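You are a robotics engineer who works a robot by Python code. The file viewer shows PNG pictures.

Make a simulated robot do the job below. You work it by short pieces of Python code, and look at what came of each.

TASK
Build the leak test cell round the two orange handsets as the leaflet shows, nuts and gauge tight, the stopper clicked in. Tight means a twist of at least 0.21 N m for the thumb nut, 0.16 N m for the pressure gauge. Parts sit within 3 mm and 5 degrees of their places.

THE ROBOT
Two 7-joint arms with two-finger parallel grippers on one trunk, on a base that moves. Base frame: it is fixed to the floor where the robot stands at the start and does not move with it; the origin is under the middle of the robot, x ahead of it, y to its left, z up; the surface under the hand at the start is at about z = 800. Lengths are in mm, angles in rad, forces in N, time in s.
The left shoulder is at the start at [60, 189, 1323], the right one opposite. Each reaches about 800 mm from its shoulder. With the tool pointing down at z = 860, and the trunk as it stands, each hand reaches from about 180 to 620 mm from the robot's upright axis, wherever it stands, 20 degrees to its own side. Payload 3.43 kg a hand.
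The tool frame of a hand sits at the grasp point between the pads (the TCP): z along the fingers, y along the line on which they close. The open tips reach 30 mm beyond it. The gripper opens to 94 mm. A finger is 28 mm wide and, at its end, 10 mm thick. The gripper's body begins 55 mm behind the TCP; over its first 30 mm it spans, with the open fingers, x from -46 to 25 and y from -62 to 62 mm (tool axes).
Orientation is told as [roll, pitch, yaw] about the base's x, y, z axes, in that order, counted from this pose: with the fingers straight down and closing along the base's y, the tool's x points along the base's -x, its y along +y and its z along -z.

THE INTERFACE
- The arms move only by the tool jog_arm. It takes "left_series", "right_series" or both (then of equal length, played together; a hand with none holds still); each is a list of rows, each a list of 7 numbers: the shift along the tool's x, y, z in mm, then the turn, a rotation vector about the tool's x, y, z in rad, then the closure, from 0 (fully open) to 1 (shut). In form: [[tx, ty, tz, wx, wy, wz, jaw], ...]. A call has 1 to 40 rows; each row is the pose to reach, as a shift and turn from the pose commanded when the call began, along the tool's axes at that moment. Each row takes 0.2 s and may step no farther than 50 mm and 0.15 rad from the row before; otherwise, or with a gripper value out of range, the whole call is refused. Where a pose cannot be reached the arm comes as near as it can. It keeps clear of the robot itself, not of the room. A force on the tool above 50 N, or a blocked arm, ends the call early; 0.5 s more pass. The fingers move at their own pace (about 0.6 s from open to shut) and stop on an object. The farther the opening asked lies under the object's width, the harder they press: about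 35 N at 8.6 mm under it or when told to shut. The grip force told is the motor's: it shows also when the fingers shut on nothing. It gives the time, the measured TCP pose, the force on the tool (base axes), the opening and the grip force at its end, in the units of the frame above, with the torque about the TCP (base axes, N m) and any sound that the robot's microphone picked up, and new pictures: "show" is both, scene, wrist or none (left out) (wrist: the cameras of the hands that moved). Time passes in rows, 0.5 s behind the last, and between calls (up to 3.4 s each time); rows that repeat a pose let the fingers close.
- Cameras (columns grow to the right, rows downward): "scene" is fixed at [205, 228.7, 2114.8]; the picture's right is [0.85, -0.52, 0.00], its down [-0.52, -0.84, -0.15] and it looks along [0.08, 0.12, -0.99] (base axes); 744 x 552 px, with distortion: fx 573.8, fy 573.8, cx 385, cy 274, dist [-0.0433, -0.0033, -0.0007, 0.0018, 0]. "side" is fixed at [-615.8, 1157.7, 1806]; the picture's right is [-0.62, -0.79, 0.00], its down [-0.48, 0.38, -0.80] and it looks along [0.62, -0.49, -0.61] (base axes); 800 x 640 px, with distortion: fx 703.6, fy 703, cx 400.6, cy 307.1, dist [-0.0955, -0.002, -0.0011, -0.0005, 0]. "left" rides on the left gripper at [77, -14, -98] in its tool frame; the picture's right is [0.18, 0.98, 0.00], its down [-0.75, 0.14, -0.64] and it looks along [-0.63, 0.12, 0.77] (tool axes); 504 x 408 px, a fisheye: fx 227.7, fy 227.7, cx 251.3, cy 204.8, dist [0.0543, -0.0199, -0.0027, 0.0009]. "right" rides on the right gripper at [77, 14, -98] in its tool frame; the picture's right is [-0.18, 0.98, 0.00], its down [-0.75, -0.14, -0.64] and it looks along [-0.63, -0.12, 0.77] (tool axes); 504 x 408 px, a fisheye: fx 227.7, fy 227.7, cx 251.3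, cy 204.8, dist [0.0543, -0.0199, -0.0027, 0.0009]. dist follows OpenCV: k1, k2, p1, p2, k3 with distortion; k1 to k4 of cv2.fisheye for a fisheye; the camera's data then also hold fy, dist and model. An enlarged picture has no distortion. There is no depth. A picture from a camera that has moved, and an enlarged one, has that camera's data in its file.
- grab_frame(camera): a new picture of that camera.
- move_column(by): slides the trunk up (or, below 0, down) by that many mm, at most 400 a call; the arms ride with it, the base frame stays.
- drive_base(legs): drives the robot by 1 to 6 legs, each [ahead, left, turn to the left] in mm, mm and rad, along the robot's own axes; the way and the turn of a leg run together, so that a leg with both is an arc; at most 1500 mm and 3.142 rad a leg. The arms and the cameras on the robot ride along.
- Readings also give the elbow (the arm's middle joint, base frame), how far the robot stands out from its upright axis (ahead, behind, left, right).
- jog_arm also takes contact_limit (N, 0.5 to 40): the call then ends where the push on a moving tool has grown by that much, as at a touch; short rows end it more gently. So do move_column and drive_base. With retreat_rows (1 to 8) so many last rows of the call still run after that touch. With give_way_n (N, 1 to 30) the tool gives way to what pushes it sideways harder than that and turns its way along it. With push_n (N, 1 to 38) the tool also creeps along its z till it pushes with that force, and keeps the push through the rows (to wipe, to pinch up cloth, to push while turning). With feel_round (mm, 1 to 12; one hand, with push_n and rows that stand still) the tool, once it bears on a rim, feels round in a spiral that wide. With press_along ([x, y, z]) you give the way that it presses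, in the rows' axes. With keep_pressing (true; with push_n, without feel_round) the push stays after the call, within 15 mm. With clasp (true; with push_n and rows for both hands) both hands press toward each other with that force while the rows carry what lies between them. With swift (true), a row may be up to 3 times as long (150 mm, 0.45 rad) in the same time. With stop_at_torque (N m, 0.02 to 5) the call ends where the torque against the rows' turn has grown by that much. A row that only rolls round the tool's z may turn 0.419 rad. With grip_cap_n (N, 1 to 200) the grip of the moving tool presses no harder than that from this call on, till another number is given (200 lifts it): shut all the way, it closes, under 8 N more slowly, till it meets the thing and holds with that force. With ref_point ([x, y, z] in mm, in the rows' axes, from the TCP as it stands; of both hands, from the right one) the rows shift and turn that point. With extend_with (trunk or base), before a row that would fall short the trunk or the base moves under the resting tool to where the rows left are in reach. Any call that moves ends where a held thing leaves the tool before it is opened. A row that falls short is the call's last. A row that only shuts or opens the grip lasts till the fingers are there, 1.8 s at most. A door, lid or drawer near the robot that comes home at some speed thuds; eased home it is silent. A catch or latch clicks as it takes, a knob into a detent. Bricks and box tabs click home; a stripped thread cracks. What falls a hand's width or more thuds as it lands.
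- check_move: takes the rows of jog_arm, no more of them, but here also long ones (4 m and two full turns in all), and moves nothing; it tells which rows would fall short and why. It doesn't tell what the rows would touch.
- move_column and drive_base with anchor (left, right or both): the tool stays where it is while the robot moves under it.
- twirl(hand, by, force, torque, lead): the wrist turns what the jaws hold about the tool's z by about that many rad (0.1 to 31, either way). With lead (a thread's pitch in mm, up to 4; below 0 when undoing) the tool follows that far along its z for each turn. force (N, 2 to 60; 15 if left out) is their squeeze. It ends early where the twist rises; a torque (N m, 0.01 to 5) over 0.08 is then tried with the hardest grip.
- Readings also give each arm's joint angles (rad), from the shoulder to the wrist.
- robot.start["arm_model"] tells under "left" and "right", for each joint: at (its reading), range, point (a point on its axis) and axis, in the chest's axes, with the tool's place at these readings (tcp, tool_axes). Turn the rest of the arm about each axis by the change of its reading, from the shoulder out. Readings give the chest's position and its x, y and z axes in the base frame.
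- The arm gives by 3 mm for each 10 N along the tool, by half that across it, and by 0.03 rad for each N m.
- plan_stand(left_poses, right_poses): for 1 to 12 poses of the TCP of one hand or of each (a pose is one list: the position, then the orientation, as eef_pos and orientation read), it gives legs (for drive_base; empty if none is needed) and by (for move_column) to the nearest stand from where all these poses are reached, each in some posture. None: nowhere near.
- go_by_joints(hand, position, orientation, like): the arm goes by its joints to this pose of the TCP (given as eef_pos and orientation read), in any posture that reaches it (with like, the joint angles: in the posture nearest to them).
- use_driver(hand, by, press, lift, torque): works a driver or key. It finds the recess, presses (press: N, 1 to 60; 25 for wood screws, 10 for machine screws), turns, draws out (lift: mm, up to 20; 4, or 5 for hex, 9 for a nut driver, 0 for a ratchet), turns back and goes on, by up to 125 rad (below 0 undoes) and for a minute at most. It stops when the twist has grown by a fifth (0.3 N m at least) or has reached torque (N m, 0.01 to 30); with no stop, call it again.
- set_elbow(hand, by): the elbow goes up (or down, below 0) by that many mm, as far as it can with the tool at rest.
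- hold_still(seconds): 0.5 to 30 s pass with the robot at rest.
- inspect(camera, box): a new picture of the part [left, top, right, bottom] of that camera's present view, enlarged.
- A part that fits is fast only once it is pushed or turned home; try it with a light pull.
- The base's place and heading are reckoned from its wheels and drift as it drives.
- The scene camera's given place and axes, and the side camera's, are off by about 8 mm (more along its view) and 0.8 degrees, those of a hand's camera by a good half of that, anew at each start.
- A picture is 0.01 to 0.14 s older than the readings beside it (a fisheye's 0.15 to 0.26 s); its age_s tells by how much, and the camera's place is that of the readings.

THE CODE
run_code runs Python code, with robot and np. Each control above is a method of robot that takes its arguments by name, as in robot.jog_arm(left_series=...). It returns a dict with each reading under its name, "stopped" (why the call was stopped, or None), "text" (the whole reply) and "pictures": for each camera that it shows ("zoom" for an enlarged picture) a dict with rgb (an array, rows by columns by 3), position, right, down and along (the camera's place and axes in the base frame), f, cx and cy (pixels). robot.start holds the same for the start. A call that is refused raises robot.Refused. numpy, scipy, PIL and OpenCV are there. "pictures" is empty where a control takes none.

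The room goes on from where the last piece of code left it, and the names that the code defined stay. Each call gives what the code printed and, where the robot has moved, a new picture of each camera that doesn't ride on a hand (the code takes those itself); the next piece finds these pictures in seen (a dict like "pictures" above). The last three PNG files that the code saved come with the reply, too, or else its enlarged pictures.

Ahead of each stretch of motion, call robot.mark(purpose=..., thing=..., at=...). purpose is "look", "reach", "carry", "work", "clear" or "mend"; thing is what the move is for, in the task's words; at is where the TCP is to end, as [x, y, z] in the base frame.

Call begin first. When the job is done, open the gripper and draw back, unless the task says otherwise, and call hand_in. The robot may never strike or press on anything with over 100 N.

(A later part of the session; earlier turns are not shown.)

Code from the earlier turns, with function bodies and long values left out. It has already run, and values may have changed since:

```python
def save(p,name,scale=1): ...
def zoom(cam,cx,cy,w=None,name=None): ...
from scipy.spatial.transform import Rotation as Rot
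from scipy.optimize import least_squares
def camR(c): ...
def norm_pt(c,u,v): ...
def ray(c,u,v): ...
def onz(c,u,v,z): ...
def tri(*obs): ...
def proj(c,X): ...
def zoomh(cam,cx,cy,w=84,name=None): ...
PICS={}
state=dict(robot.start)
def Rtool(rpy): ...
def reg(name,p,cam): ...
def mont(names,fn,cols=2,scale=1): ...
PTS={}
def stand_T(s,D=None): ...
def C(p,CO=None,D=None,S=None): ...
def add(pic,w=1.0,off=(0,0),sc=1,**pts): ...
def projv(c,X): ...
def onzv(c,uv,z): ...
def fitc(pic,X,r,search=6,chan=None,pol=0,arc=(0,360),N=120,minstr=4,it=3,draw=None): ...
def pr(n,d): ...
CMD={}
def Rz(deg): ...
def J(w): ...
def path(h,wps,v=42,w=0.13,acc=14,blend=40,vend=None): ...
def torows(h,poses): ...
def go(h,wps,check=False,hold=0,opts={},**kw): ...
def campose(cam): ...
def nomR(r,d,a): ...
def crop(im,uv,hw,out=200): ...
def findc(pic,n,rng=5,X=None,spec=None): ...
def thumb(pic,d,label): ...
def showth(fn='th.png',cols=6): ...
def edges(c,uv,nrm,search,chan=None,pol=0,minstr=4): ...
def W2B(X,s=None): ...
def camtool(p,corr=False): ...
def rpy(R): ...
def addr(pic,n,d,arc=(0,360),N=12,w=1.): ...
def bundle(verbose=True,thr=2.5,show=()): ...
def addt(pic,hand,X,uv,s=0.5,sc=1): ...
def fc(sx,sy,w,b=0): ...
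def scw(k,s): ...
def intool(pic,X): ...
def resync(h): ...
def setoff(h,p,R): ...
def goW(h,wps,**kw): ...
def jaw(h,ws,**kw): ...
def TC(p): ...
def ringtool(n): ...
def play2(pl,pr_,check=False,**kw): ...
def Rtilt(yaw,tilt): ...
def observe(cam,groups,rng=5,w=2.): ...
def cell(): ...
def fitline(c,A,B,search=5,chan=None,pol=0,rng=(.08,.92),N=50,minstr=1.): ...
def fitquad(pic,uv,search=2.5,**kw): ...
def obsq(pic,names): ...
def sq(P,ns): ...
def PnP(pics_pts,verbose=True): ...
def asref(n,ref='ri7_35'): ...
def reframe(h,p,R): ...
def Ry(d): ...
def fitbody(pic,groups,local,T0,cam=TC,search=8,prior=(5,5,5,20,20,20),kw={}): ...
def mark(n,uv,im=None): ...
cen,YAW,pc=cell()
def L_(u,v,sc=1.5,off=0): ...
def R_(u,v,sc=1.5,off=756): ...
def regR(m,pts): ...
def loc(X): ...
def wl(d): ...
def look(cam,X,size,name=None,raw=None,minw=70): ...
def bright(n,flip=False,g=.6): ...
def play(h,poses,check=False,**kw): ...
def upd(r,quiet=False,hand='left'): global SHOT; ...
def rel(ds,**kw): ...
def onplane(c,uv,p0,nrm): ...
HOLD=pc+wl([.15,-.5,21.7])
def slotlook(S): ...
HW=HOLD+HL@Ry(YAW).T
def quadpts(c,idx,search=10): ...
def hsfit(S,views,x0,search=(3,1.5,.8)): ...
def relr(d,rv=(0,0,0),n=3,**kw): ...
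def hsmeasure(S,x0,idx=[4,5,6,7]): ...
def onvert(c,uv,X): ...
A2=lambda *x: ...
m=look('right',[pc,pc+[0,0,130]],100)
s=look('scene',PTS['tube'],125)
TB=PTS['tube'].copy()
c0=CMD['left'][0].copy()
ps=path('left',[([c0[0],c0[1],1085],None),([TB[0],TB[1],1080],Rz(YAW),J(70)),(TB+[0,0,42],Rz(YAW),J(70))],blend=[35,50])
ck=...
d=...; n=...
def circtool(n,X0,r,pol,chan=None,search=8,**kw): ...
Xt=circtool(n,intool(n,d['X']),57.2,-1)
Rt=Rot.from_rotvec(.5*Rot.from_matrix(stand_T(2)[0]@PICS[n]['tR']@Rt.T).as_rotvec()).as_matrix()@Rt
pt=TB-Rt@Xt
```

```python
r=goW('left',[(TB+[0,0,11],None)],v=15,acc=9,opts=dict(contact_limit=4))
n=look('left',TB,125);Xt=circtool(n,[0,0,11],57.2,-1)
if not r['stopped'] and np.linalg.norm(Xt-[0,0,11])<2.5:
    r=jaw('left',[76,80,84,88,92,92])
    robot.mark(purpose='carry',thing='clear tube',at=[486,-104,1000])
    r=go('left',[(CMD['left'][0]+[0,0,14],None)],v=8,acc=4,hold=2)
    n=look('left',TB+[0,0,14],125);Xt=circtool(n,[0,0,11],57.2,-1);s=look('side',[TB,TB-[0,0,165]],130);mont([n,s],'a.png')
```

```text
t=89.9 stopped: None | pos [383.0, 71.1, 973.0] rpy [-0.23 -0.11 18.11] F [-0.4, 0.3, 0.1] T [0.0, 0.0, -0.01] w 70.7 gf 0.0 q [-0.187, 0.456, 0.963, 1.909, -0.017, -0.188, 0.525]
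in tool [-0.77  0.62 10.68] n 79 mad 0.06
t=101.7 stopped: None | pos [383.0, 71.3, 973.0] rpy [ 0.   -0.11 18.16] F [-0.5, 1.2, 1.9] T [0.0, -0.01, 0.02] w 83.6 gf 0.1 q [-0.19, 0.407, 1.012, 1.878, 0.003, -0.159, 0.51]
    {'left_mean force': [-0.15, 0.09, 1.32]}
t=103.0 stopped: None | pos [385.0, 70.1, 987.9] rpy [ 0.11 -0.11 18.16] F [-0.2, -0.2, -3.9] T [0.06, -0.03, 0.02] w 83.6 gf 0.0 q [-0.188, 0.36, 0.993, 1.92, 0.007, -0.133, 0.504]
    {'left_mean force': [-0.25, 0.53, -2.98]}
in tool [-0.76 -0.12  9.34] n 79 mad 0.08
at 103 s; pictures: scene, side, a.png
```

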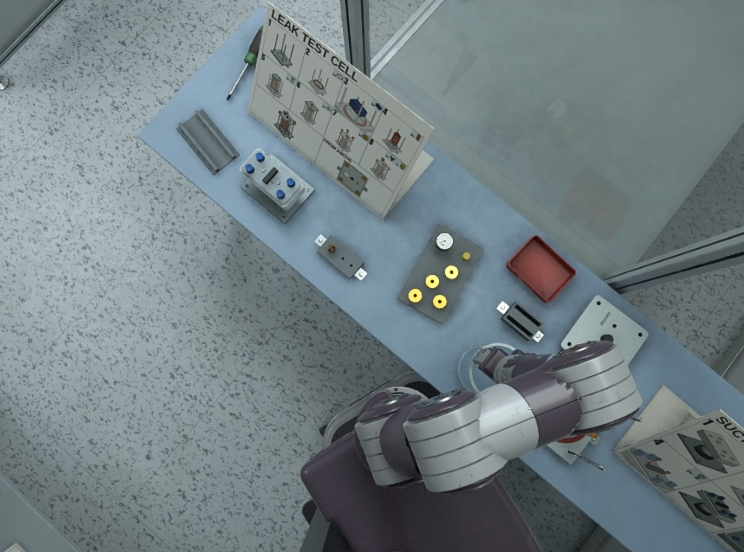

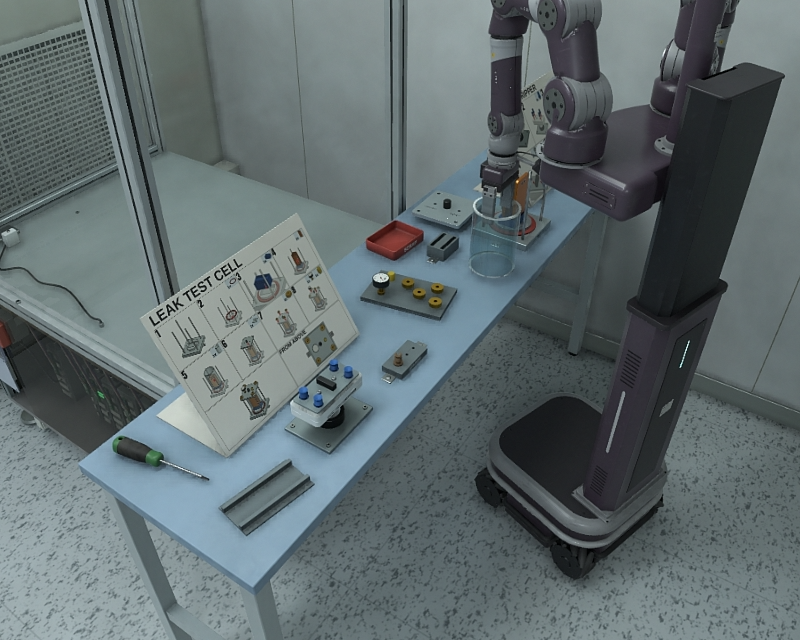

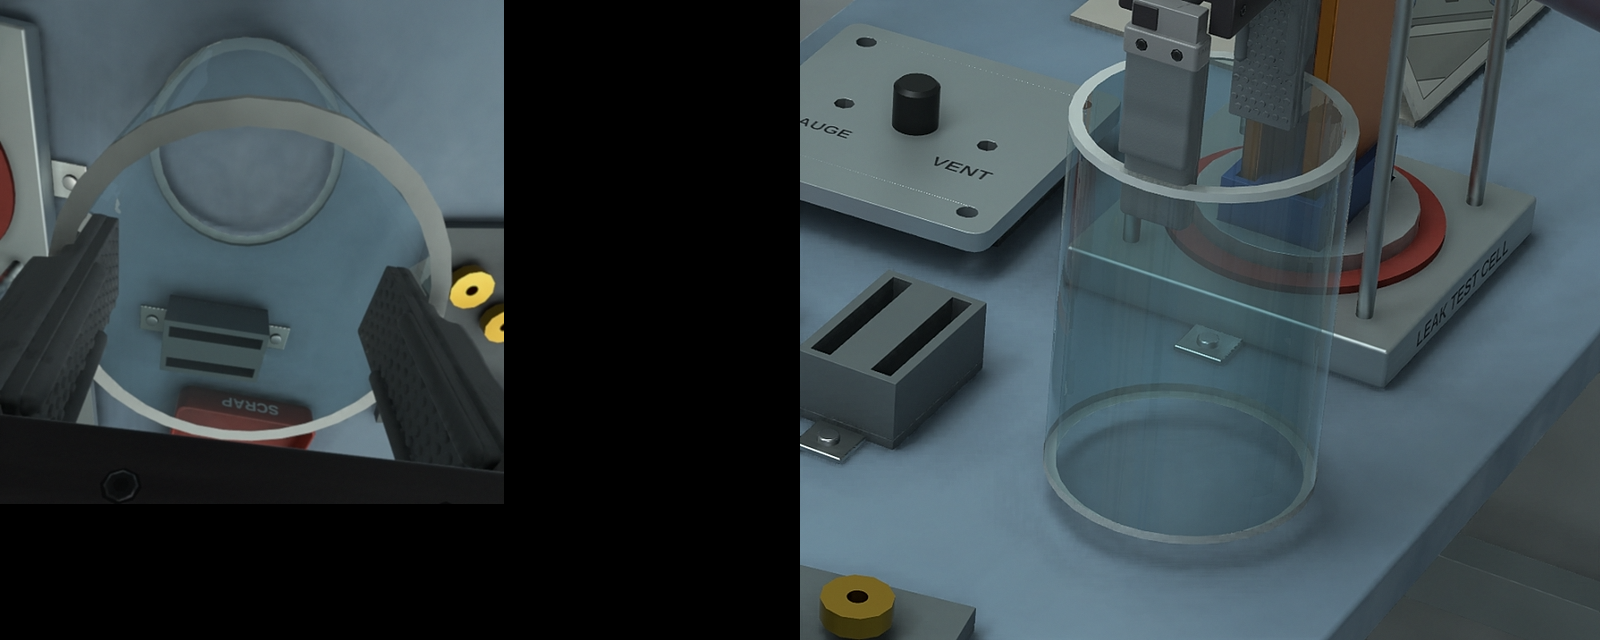

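```python
nb=look('left',TB+[0,0,14-165],122);c=TC(nb);im=bright(nb).copy()
pr('bot out',fitc(c,[0,0,174],57.2,8,pol=-1,minstr=1,draw=im,arc=(95,265)));pr('bot in',fitc(c,[0,0,174],51.7,8,pol=0,minstr=1,draw=im,arc=(95,265)))
im2=PICS[s]['rgb'].copy()
dt=findc(s,'tube',3,X=TB+[0,0,14]);pr('side top',dt)
pr('side bot out',fitc(s,TB+[0,0,14-165],57.2,5,pol=-1,minstr=1,draw=im2));pr('side bot in',fitc(s,TB+[0,0,14-165],51.7,5,pol=1,minstr=1,draw=im2))
mont([im,im2],'a.png',2,1.2)
```

```text
bot out [ -0.39  -0.33 174.  ] D=113.88 n=117 mad=0.05
bot in [ -1.23  -0.18 174.  ] D=102.62 n=112 mad=0.12
side top [385.18  73.64 978.89] D=114.36 n=88 mad=0.09
side bot out [385.    73.73 813.89] D=114.16 n=99 mad=0.06
side bot in [384.94  73.76 813.89] D=103.19 n=102 mad=0.14
at 105 s; pictures: a.png
```

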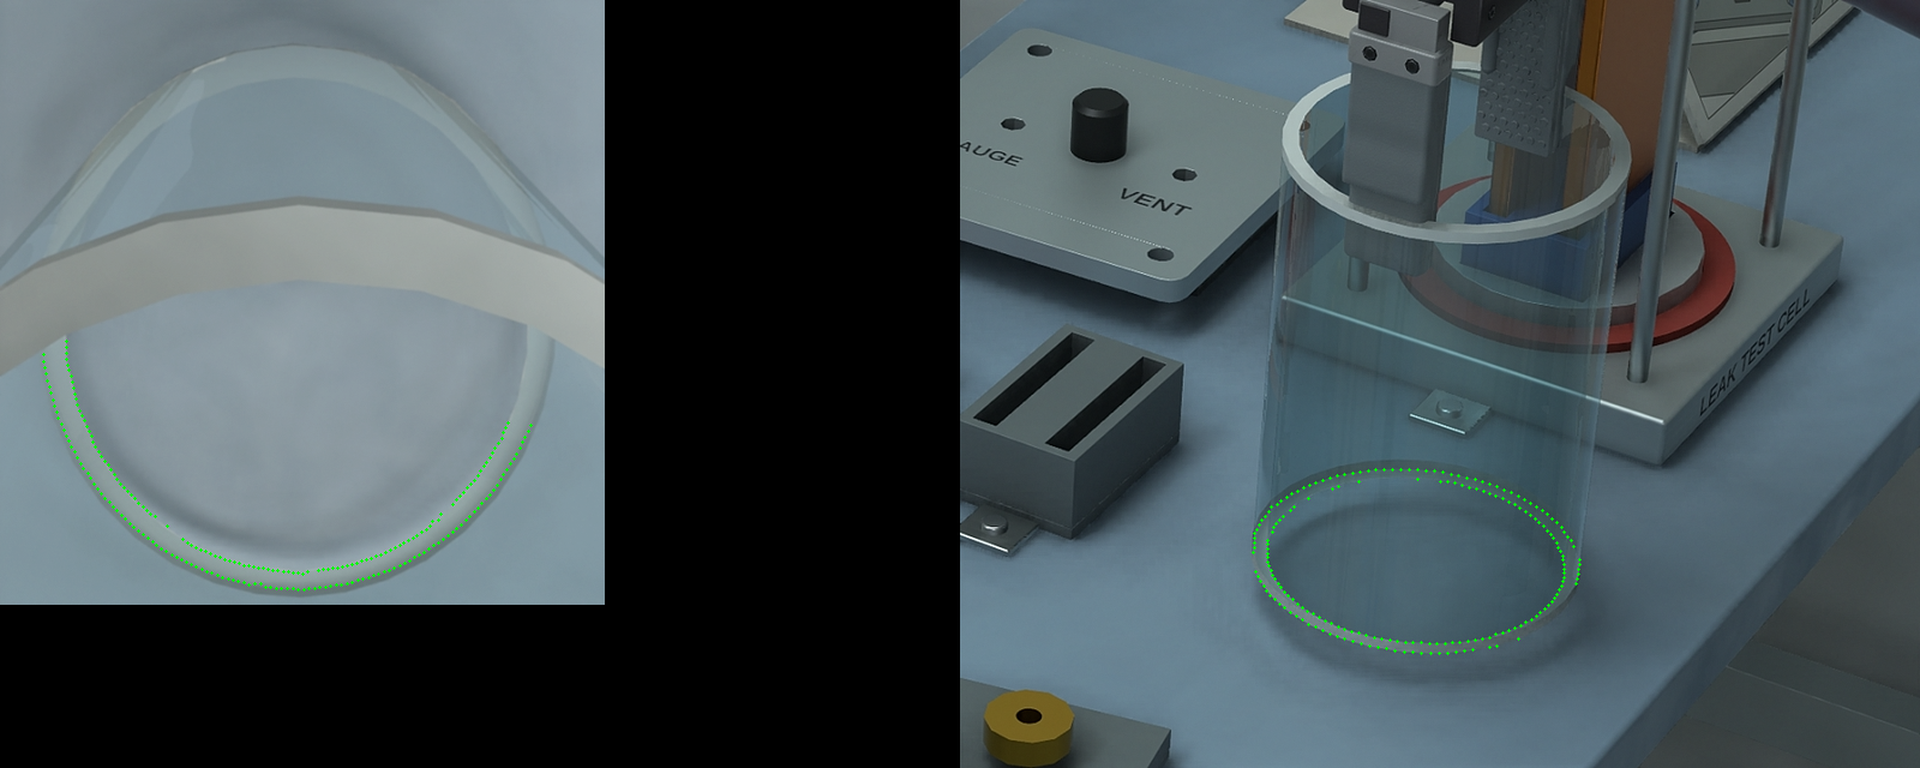

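```python
c0=CMD['left'][0].copy();T=pc+wl([-.2,0,0])
ps=path('left',[([c0[0],c0[1],1232],None),([T[0],T[1],1232],None),([T[0],T[1],1012],None)],blend=[55,35],acc=9,v=34);print(np.array([loc(p[0]) for p in ps]).round(0).tolist())
r=play('left',ps)
n=look('left',pc,135);m=look('right',pc,135);s=look('side',pc,135,minw=40);mont([bright(n),bright(m,True),s],'a.png',3);print(n,m,s)
```

```text
[[-42.0, 198.0, 163.0], [-42.0, 198.0, 178.0], [-42.0, 198.0, 202.0], [-42.0, 198.0, 235.0], [-42.0, 198.0, 268.0], [-42.0, 198.0, 301.0], [-42.0, 198.0, 335.0], [-41.0, 195.0, 368.0], [-37.0, 176.0, 393.0], [-31.0, 144.0, 400.0], [-24.0, 112.0, 400.0], [-17.0, 79.0, 400.0], [-10.0, 47.0, 400.0], [-3.0, 15.0, 396.0], [-0.0, 0.0, 368.0], [-0.0, -0.0, 335.0], [-0.0, -0.0, 302.0], [-0.0, -0.0, 268.0], [-0.0, -0.0, 237.0], [-0.0, -0.0, 212.0], [-0.0, -0.0, 194.0], [-0.0, -0.0, 184.0], [-0.0, -0.0, 180.0]]
t=112.4 stopped: None | pos [484.5, -105.6, 1009.2] rpy [ 0.11  0.   18.16] F [0.5, 1.0, -3.7] T [-0.03, -0.02, -0.05] w 83.6 gf 0.1 q [-0.6, 0.686, 0.578, 1.557, -0.003, 0.321, 0.925]
le38_99 ri38_100 si38_101
at 113 s; pictures: scene, side
```

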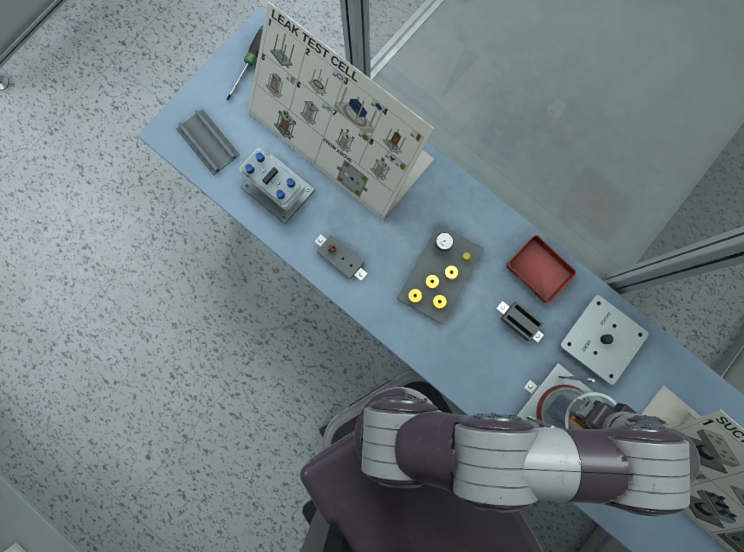

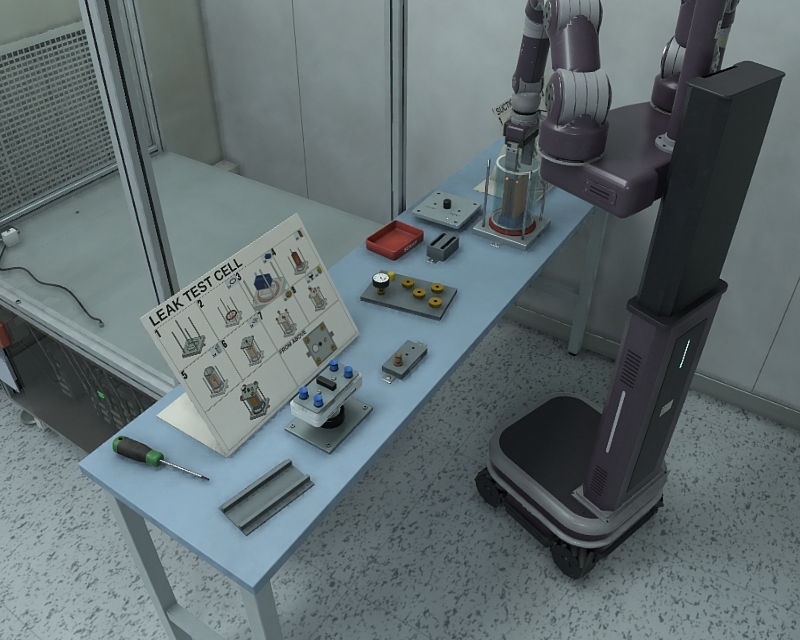

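```python
mont([bright(n),bright(m,True)],'a.png',2,1.5);save(PICS[s],'b.png')
for p in('le16_50','le17_52','le19_62'):
    for z in(823.3,824.):
        d=fitc(p,np.r_[pc[:2],z],63.95,5,chan=(1,-1,0),pol=-1);print(p,loc(d['X']),2*d['r'],d['n'])
```

```text
le16_50 [ 0.32  0.3  -8.55] 127.74429133177458 63
le16_50 [-0.01  0.23 -7.85] 127.17649522211538 63
le17_52 [ 0.57  0.38 -8.55] 127.75477239919312 63
le17_52 [ 0.22  0.31 -7.85] 127.15024324273278 63
le19_62 [ 0.88  0.44 -8.55] 128.09734035637715 86
le19_62 [ 0.5   0.36 -7.85] 127.43748766356276 86
at 113 s; pictures: a.png, b.png
```

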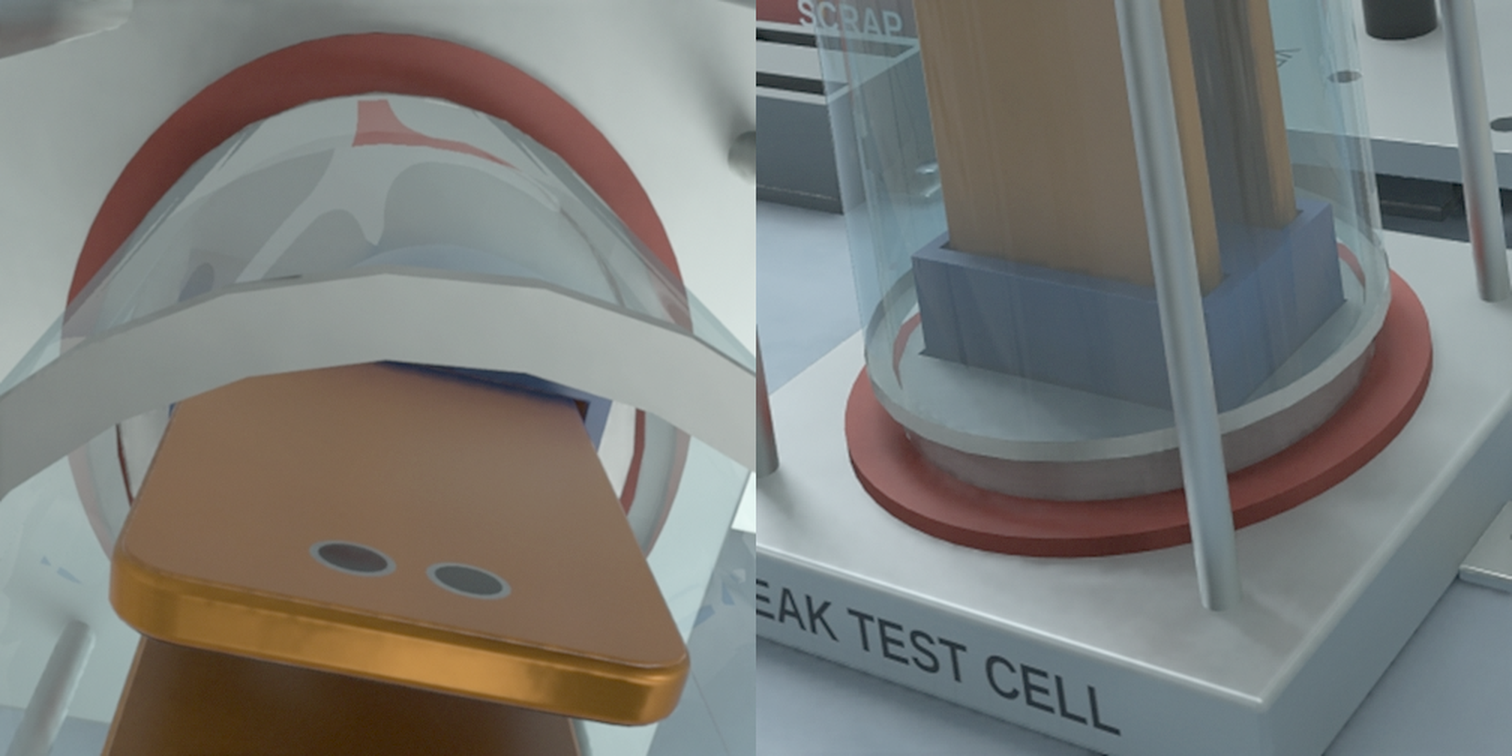

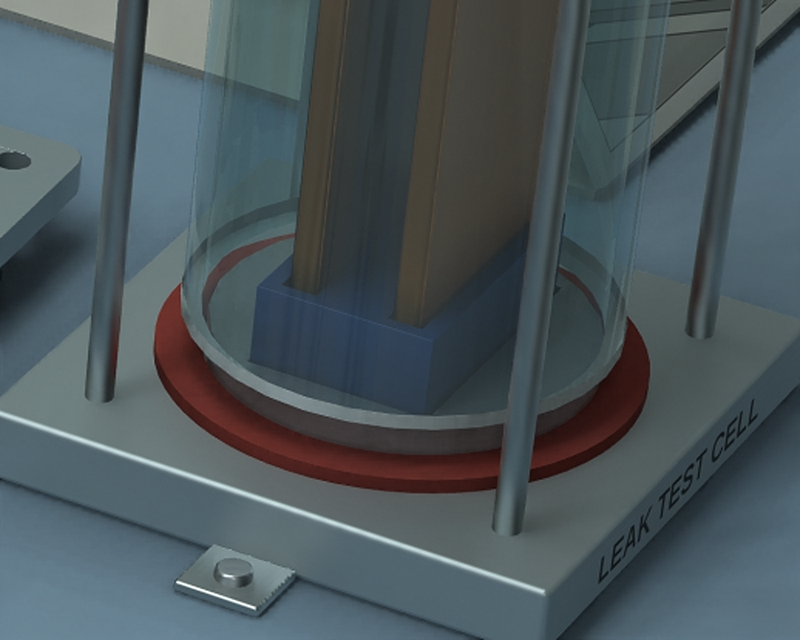

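```python
def fitcf(c,X,r,search=6,chan=None,pol=0,arcs=((0,360),),N=120,minstr=1.5,draw=None):
    c=C(c) if isinstance(c,str) else c; X=np.array(X,float).copy(); a=np.radians(np.concatenate([np.linspace(*q,N//len(arcs)) for q in arcs])); u=np.c_[np.cos(a),np.sin(a),0*a]; t=np.c_[-np.sin(a),np.cos(a),0*a]
    for k in range(3):
        uv=projv(c,X+r*u); tg=projv(c,X+r*u+.01*t)-uv; nn=np.c_[tg[:,1],-tg[:,0]]; nn/=np.linalg.norm(nn,axis=1)[:,None]; nn*=np.sign(((projv(c,X+(r+.01)*u)-uv)*nn).sum(1))[:,None]
        e,ok=edges(c,uv,nn,max(2.5,search/2**k),chan,pol,minstr)
        s=least_squares(lambda p:((projv(c,X+np.r_[p,0]+r*u[ok])-e[ok])*nn[ok]).sum(1),[0.,0.],loss='cauchy',f_scale=.7); X[:2]+=s.x
    if draw is not None: mark(None,e[ok],draw)
    return dict(X=X,r=r,n=int(ok.sum()),mad=float(np.median(np.abs(s.fun))),uv=projv(c,X)[0])
RINGC=pc+wl([.5,.35,-8.5])
def shiftcam(c,X,uv):
    c=dict(c);d=np.mean(np.atleast_2d(uv)-projv(c,X),0);c['cx']+=d[0];c['cy']+=d[1];print('shift',d);return c
def azi(c): return np.degrees(np.arctan2(*(c['position']-pc)[[1,0]]))
i1,i2,i3=bright(n).copy(),bright(m).copy(),PICS[s]['rgb'].copy()
d=fitcf(n,RINGC,63.9,8,(1,-1,0),-1,[(YAW+180-85,YAW+180+85)],draw=i1);pr('ring L',d);cL=shiftcam(C(n),RINGC,d['uv'])
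cR=regR(m,[(HW[0],R_(911,259)),(HW[2],R_(1332,203)),(PTS['p4'],R_(918,354)),(PTS['p2'],R_(1348,301))]);cRlast=cR
cS=shiftcam(C(s),[HW[0],HW[1],PTS['p1']],[(433,339),(256,287),(247,362)])
X0=pc+[0,0,5]
dL=fitcf(cL,X0,57.15,8,(1,-1,0),1,[(YAW+180-35,YAW+180+35),(YAW+60,YAW+100),(YAW+260,YAW+290)],draw=i1);pr('L',dL)
dR_=fitcf(cR,X0,57.15,6,(1,-1,0),1,[(azi(cR)-85,azi(cR)+85)],draw=i2);pr('R',dR_)
dS=fitcf(cS,X0,57.15,6,(1,-1,0),1,[(azi(cS)-85,azi(cS)+85)],draw=i3);pr('S',dS)
X,e=tri((cL,*dL['uv']),(cR,*dR_['uv']),(cS,*dS['uv']));print('tube bottom',loc(X),e)
mont([i1,i2],'a.png',2,1.5);save(i3,'b.png')
```

```text
ring L [ 484.79 -102.79  823.35] D=127.80 n=109 mad=0.19
shift [ 1.96 -8.08]
regR [-0.27 -0.01  0.28  0.96  0.51  0.2 ] [-0.15  0.58 -0.57 -1.35  0.73 -0.2   0.05  1.03]
shift [ 0.19 -0.81]
L [ 486.87 -101.64  836.85] D=114.30 n=41 mad=0.32
R [ 485.34 -104.29  836.85] D=114.30 n=113 mad=0.49
S [484.89 -99.44 836.85] D=114.30 n=112 mad=0.19
tube bottom [0.65 0.95 3.37] [0.2, 0.0, 0.3]
at 113 s; pictures: a.png, b.png
```

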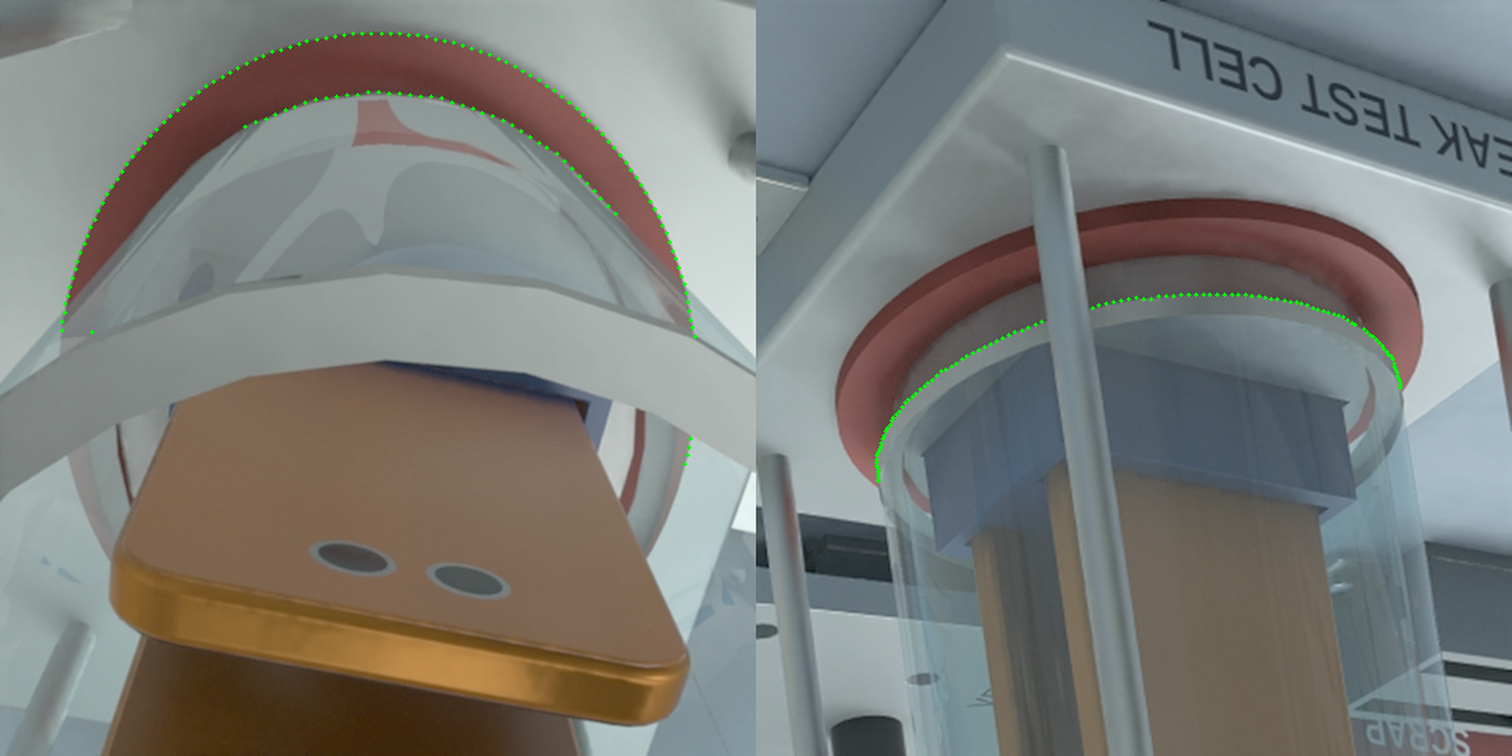

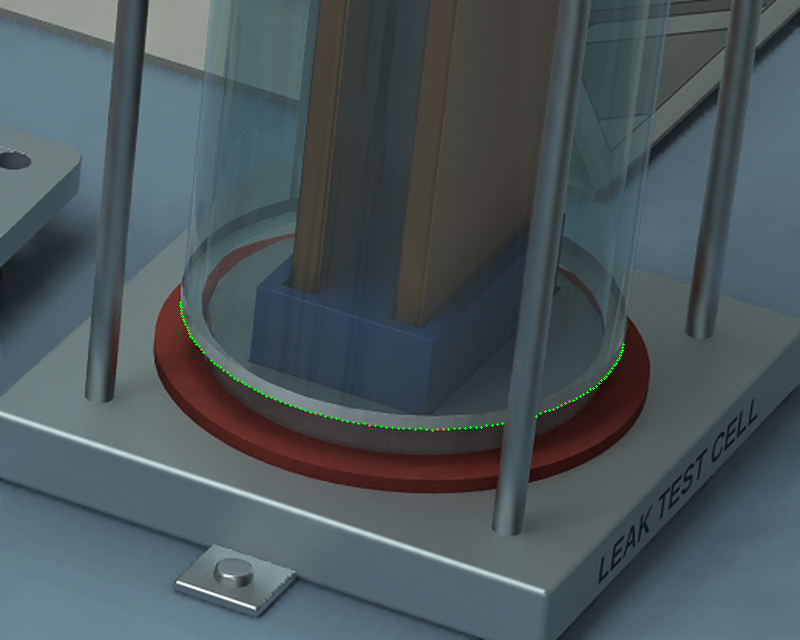

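```python
sref=s;cSref=cS
def tubemeas(z):
    n=look('left',pc,135);m=look('right',pc,135);s=look('side',pc,135,minw=40)
    d=fitcf(n,RINGC,63.9,10,(1,-1,0),-1,[(YAW+180-85,YAW+180+85)]);cL=shiftcam(C(n),RINGC,d['uv'])
    cs=[]
    for ref,p in((cRlast,m),(cSref,s)):
        arc=[(azi(ref)-80,azi(ref)+80)];rb=fitcf(ref,RINGC-[0,0,4],63.9,5,(1,-1,0),-1,arc)['X']
        c=dict(ref,f=PICS[p]['f'],cx=PICS[p]['cx'],cy=PICS[p]['cy'],rgb=PICS[p]['rgb']);cs.append(shiftcam(c,rb,fitcf(c,rb,63.9,5,(1,-1,0),-1,arc)['uv']))
    X0=pc+[0,0,z]
    o=[(cL,*fitcf(cL,X0,57.15,8,(1,-1,0),1,[(YAW+180-35,YAW+180+35)])['uv'])]+[(c,*fitcf(c,X0,57.15,6,(1,-1,0),1,[(azi(c)-85,azi(c)+85)])['uv']) for c in cs]
    X,e=tri(*o);print('tube bottom',loc(X),e);mont([bright(m,True),s],'a.png',2);return loc(X)
r=relr((-.45,-.7,-1.6),n=2)
x=tubemeas(1.7)
```

```text
t=115.2 stopped: None | pos [486.3, -104.5, 1008.6] rpy [ 0.11  0.   18.16] F [-0.9, -0.2, -2.9] T [0.03, 0.01, -0.01] w 83.6 gf 0.1 q [-0.6, 0.691, 0.576, 1.55, -0.003, 0.325, 0.927]
shift [-1.25  1.75]
shift [-0.07 -0.06]
shift [ 0.2  -0.76]
tube bottom [ 1.15 -0.35  2.35] [0.5, 0.2, 0.5]
at 115 s; pictures: scene, side, a.png
```

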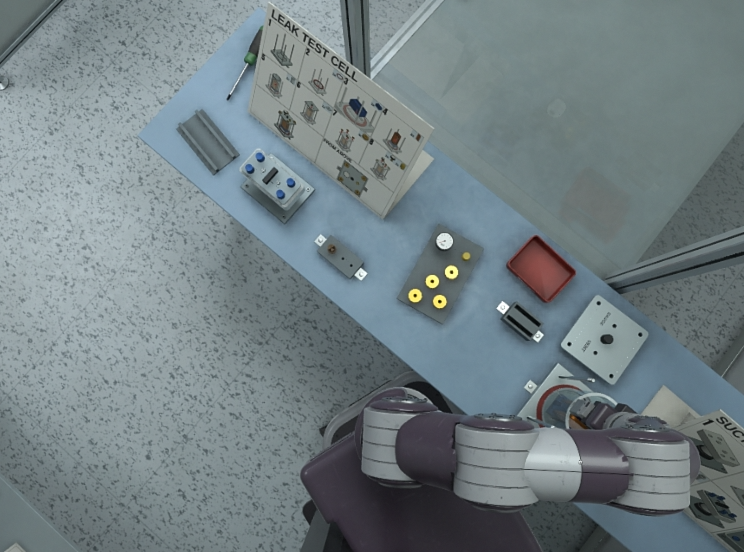

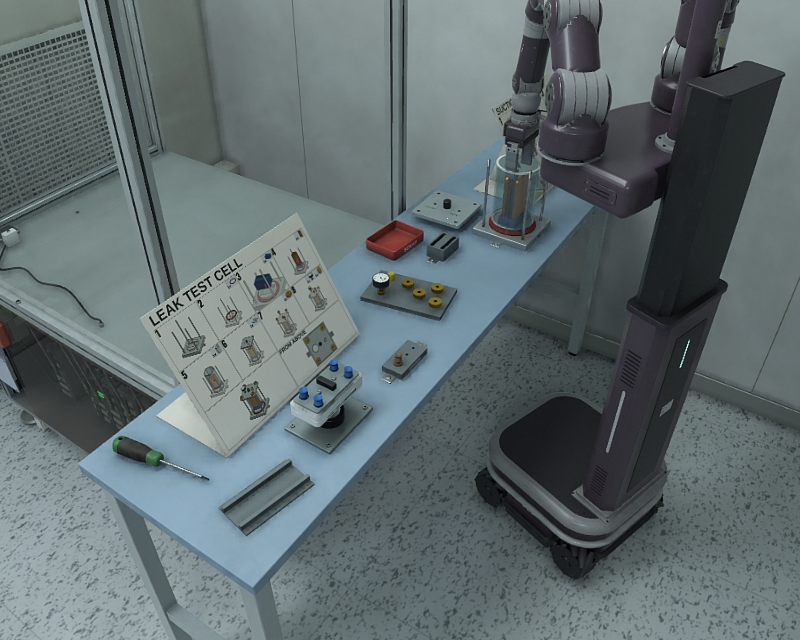

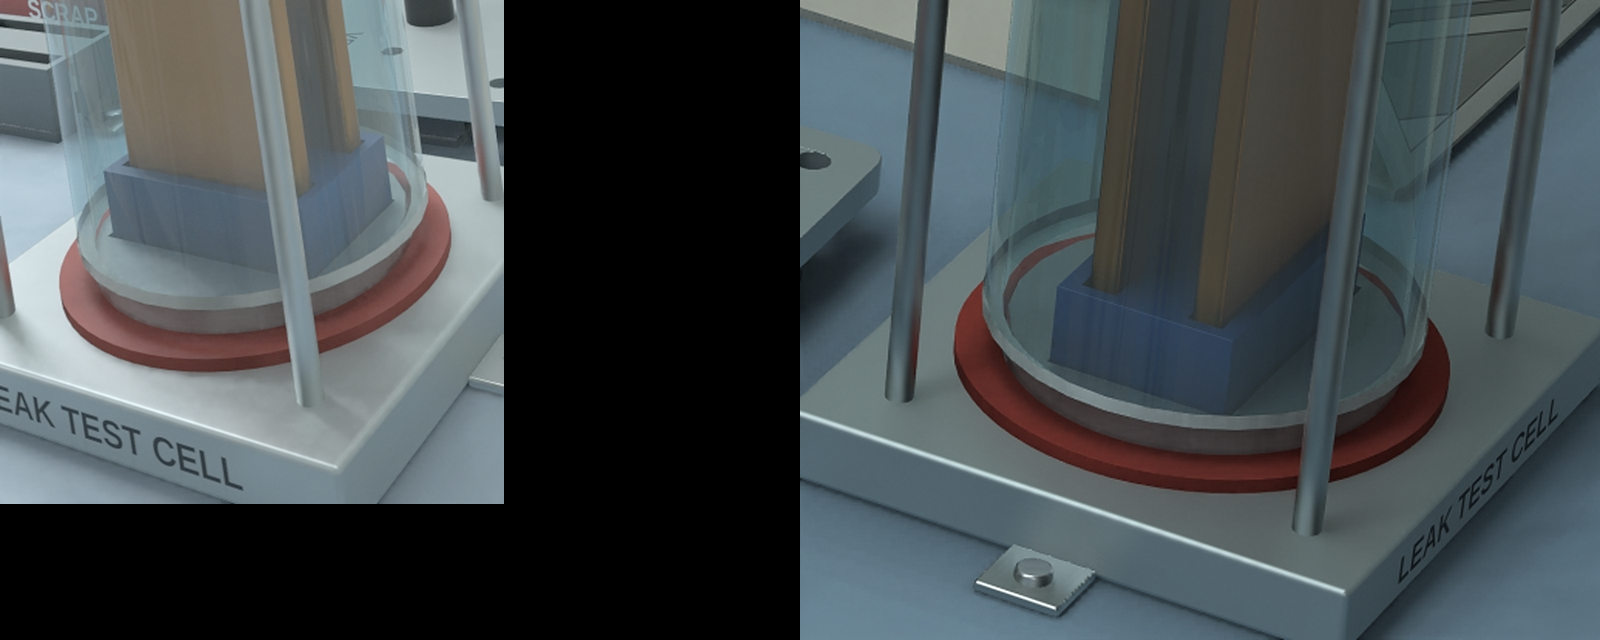

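```python
r=rel([(-.6,.15,-.4),(-1.0,.2,-1.0)]+[(-1.0,.2,-z) for z in(2,3.3,5,7,8.8,10.3,11.5,12.5,13.3,14,14.6)],contact_limit=6)
x=tubemeas(2.35+state['left_eef_pos'][2]-1008.6)
```

```text
t=120.5 stopped: stopped in row 13 (left hand): the force on the tool changed by as much as was asked; the commanded pose now lies on the row's line, as far along as the tool got | pos [485.1, -105.5, 999.3] rpy [ 0.11  0.   18.16] F [0.4, 1.5, -0.6] T [0.0, 0.02, -0.01] w 83.6 gf 0.0 q [-0.602, 0.719, 0.581, 1.532, -0.005, 0.309, 0.93]
shift [-0.78 -2.16]
shift [-0.32  0.04]
shift [ 0.38 -0.8 ]
tube bottom [ 0.5  -0.07 -7.68] [0.3, 0.0, 0.3]
at 121 s; pictures: scene, side, a.png
```

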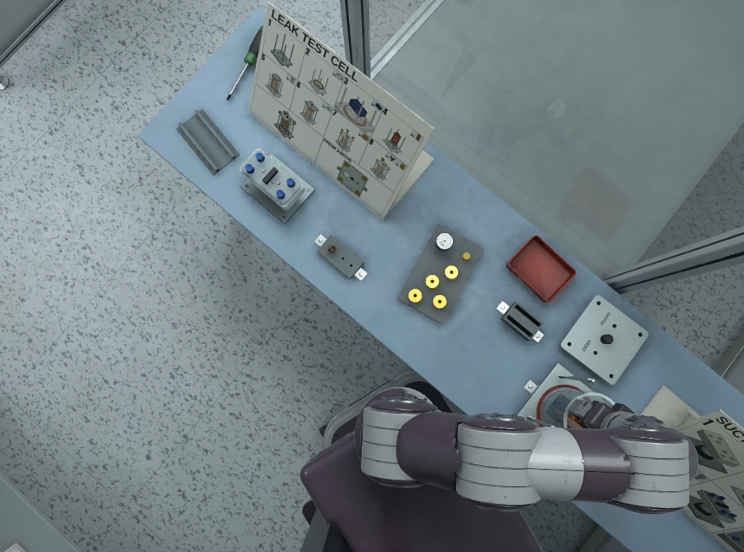

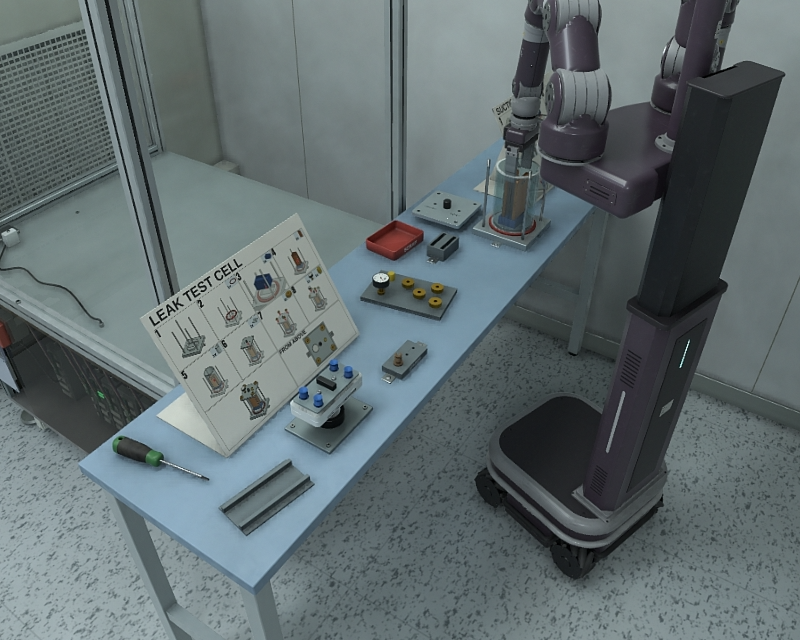

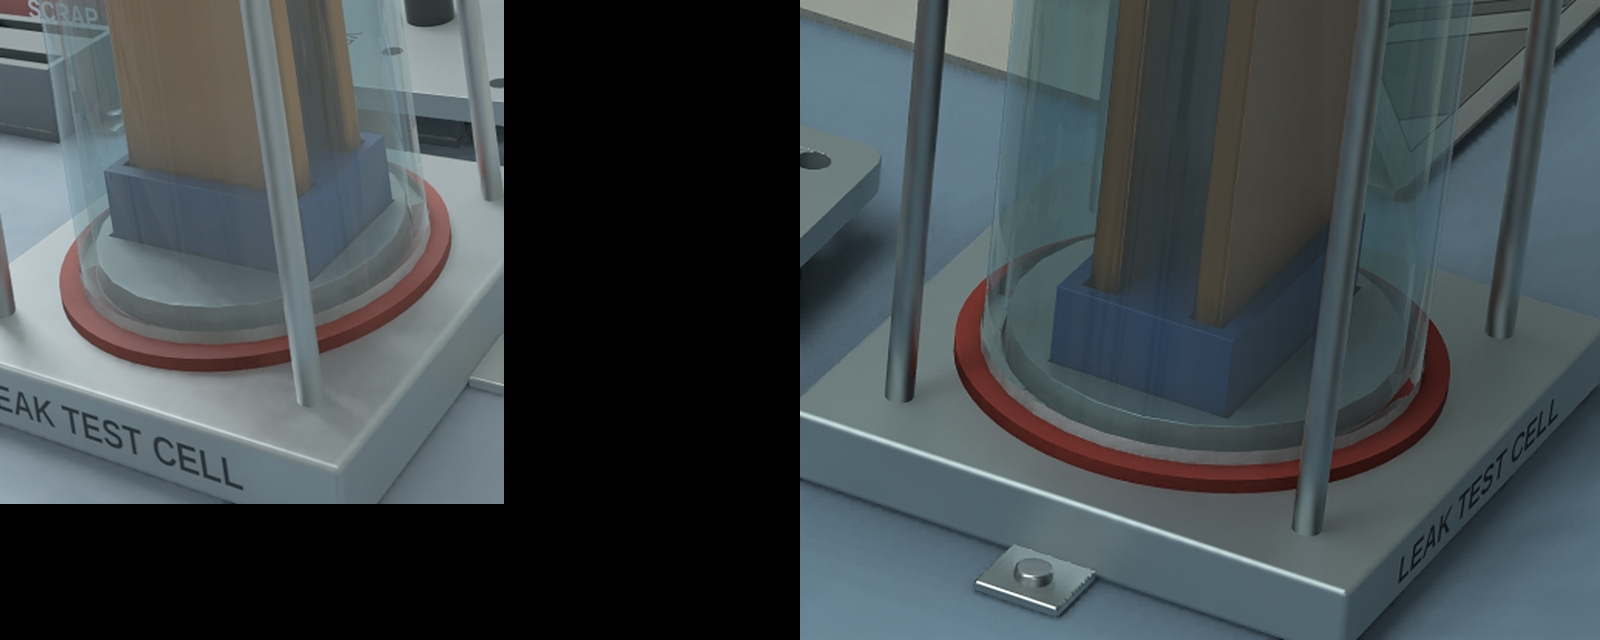

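```python
LN=['lh1','lh2','lh3','lh4'];LC=np.mean([PTS[k] for k in LN],0);g_=PTS['lh1']+PTS['lh2']-PTS['lh3']-PTS['lh4'];LY=np.degrees(np.arctan2(g_[1],g_[0]))
LL={k:(PTS[k]-LC)@Ry(LY) for k in LN+['lg','lv']};print(LC,LY,LL)
s=look('scene',LC,150);print([ (findc(s,k,3)['X']-PTS[k])[:2] for k in LN])
DY=YAW+90-LY;PY=YAW+34.4-DY;print(DY,PY)
robot.mark(purpose='clear',thing='clear tube',at=[486,-104,1070])
r=jaw('left',[82,77])
robot.mark(purpose='reach',thing='lid',at=[float(LC[0]),float(LC[1]),858])
c0=CMD['left'][0].copy()
ps=path('left',[([c0[0],c0[1],1090],None),([LC[0],LC[1],1085],Rz(-12),J(55)),(LC+[0,0,62],Rz(PY),J(40))],blend=[30,55]);print(np.array([np.r_[loc(p[0]),rpy(p[1])[2]] for p in ps]).round(0).tolist())
ck=robot.check_move(left_series=torows('left',ps+[(LC+[0,0,31],Rz(PY),J(40))]));print(ck['text'])
if 'every row' in ck['text']:
    r=play('left',ps)
    n=look('left',LC,170);save(PICS[n],'a.png',2)
    o=observe('left',[['lh4'],['lh1'],['lh3'],['lv','lg','lh2']],4);showth()
```

```text
[654.   -14.36 825.94] 20.405919016765765 {'lh1': array([57.92, 57.92, -0.02]), 'lh2': array([ 57.92, -57.92,   0.01]), 'lh3': array([-57.92, -57.92,   0.01]), 'lh4': array([-57.92,  57.92,  -0.01]), 'lg': array([37.92,  0.  , -0.01]), 'lv': array([-37.94,  -0.01,  -0.01])}
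[array([0.01, 0.02]), array([-0.01, -0.03]), array([-0.02, -0.05]), array([ 0.03, -0.07])]
87.85931773405251 -35.194080983234244
t=124.6 stopped: None | pos [485.5, -105.1, 999.3] rpy [ 0.17  0.06 18.05] F [0.7, -0.1, -0.1] T [-0.01, 0.0, 0.02] w 76.4 gf 0.0 q [-0.602, 0.716, 0.581, 1.536, -0.007, 0.311, 0.93]
    {'left_mean force': [0.07, 0.27, -0.07]}
[[-2.0, -1.0, 179.0, 18.0], [-2.0, -1.0, 202.0, 18.0], [-0.0, -0.0, 239.0, 18.0], [32.0, 5.0, 257.0, 13.0], [73.0, 12.0, 256.0, 6.0], [114.0, 19.0, 255.0, -0.0], [154.0, 26.0, 251.0, -7.0], [182.0, 31.0, 226.0, -14.0], [186.0, 31.0, 186.0, -20.0], [186.0, 31.0, 144.0, -25.0], [186.0, 31.0, 106.0, -29.0], [186.0, 31.0, 78.0, -33.0], [186.0, 31.0, 62.0, -35.0], [186.0, 31.0, 56.0, -35.0]]
every row is in reach
t=127.9 stopped: None | pos [654.0, -15.3, 884.9] rpy [ -0.17  -0.06 -35.64] F [-0.1, -0.5, -0.3] T [-0.01, -0.04, -0.04] w 41.5 gf 0.0 q [-0.253, 1.436, 0.271, 0.798, 0.007, 0.635, -0.368]
le42_110 lh4 [1.07 0.54] D 10.05 n 104 mad 0.05 
le42_111 lh1 [-0.25  0.09] D 9.92 n 120 mad 0.05 
le42_112 lh3 [0.59 1.66] D 9.86 n 120 mad 0.05 
le42_113 lv [0.56 1.02] D 9.28 n 120 mad 0.08 
le42_113 lg [-0.25  0.7 ] D 9.23 n 76 mad 0.08 
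le42_113 lh2 [-0.58  1.13] D 9.68 n 120 mad 0.05
at 128 s; pictures: scene, side, a.png, th.png
```

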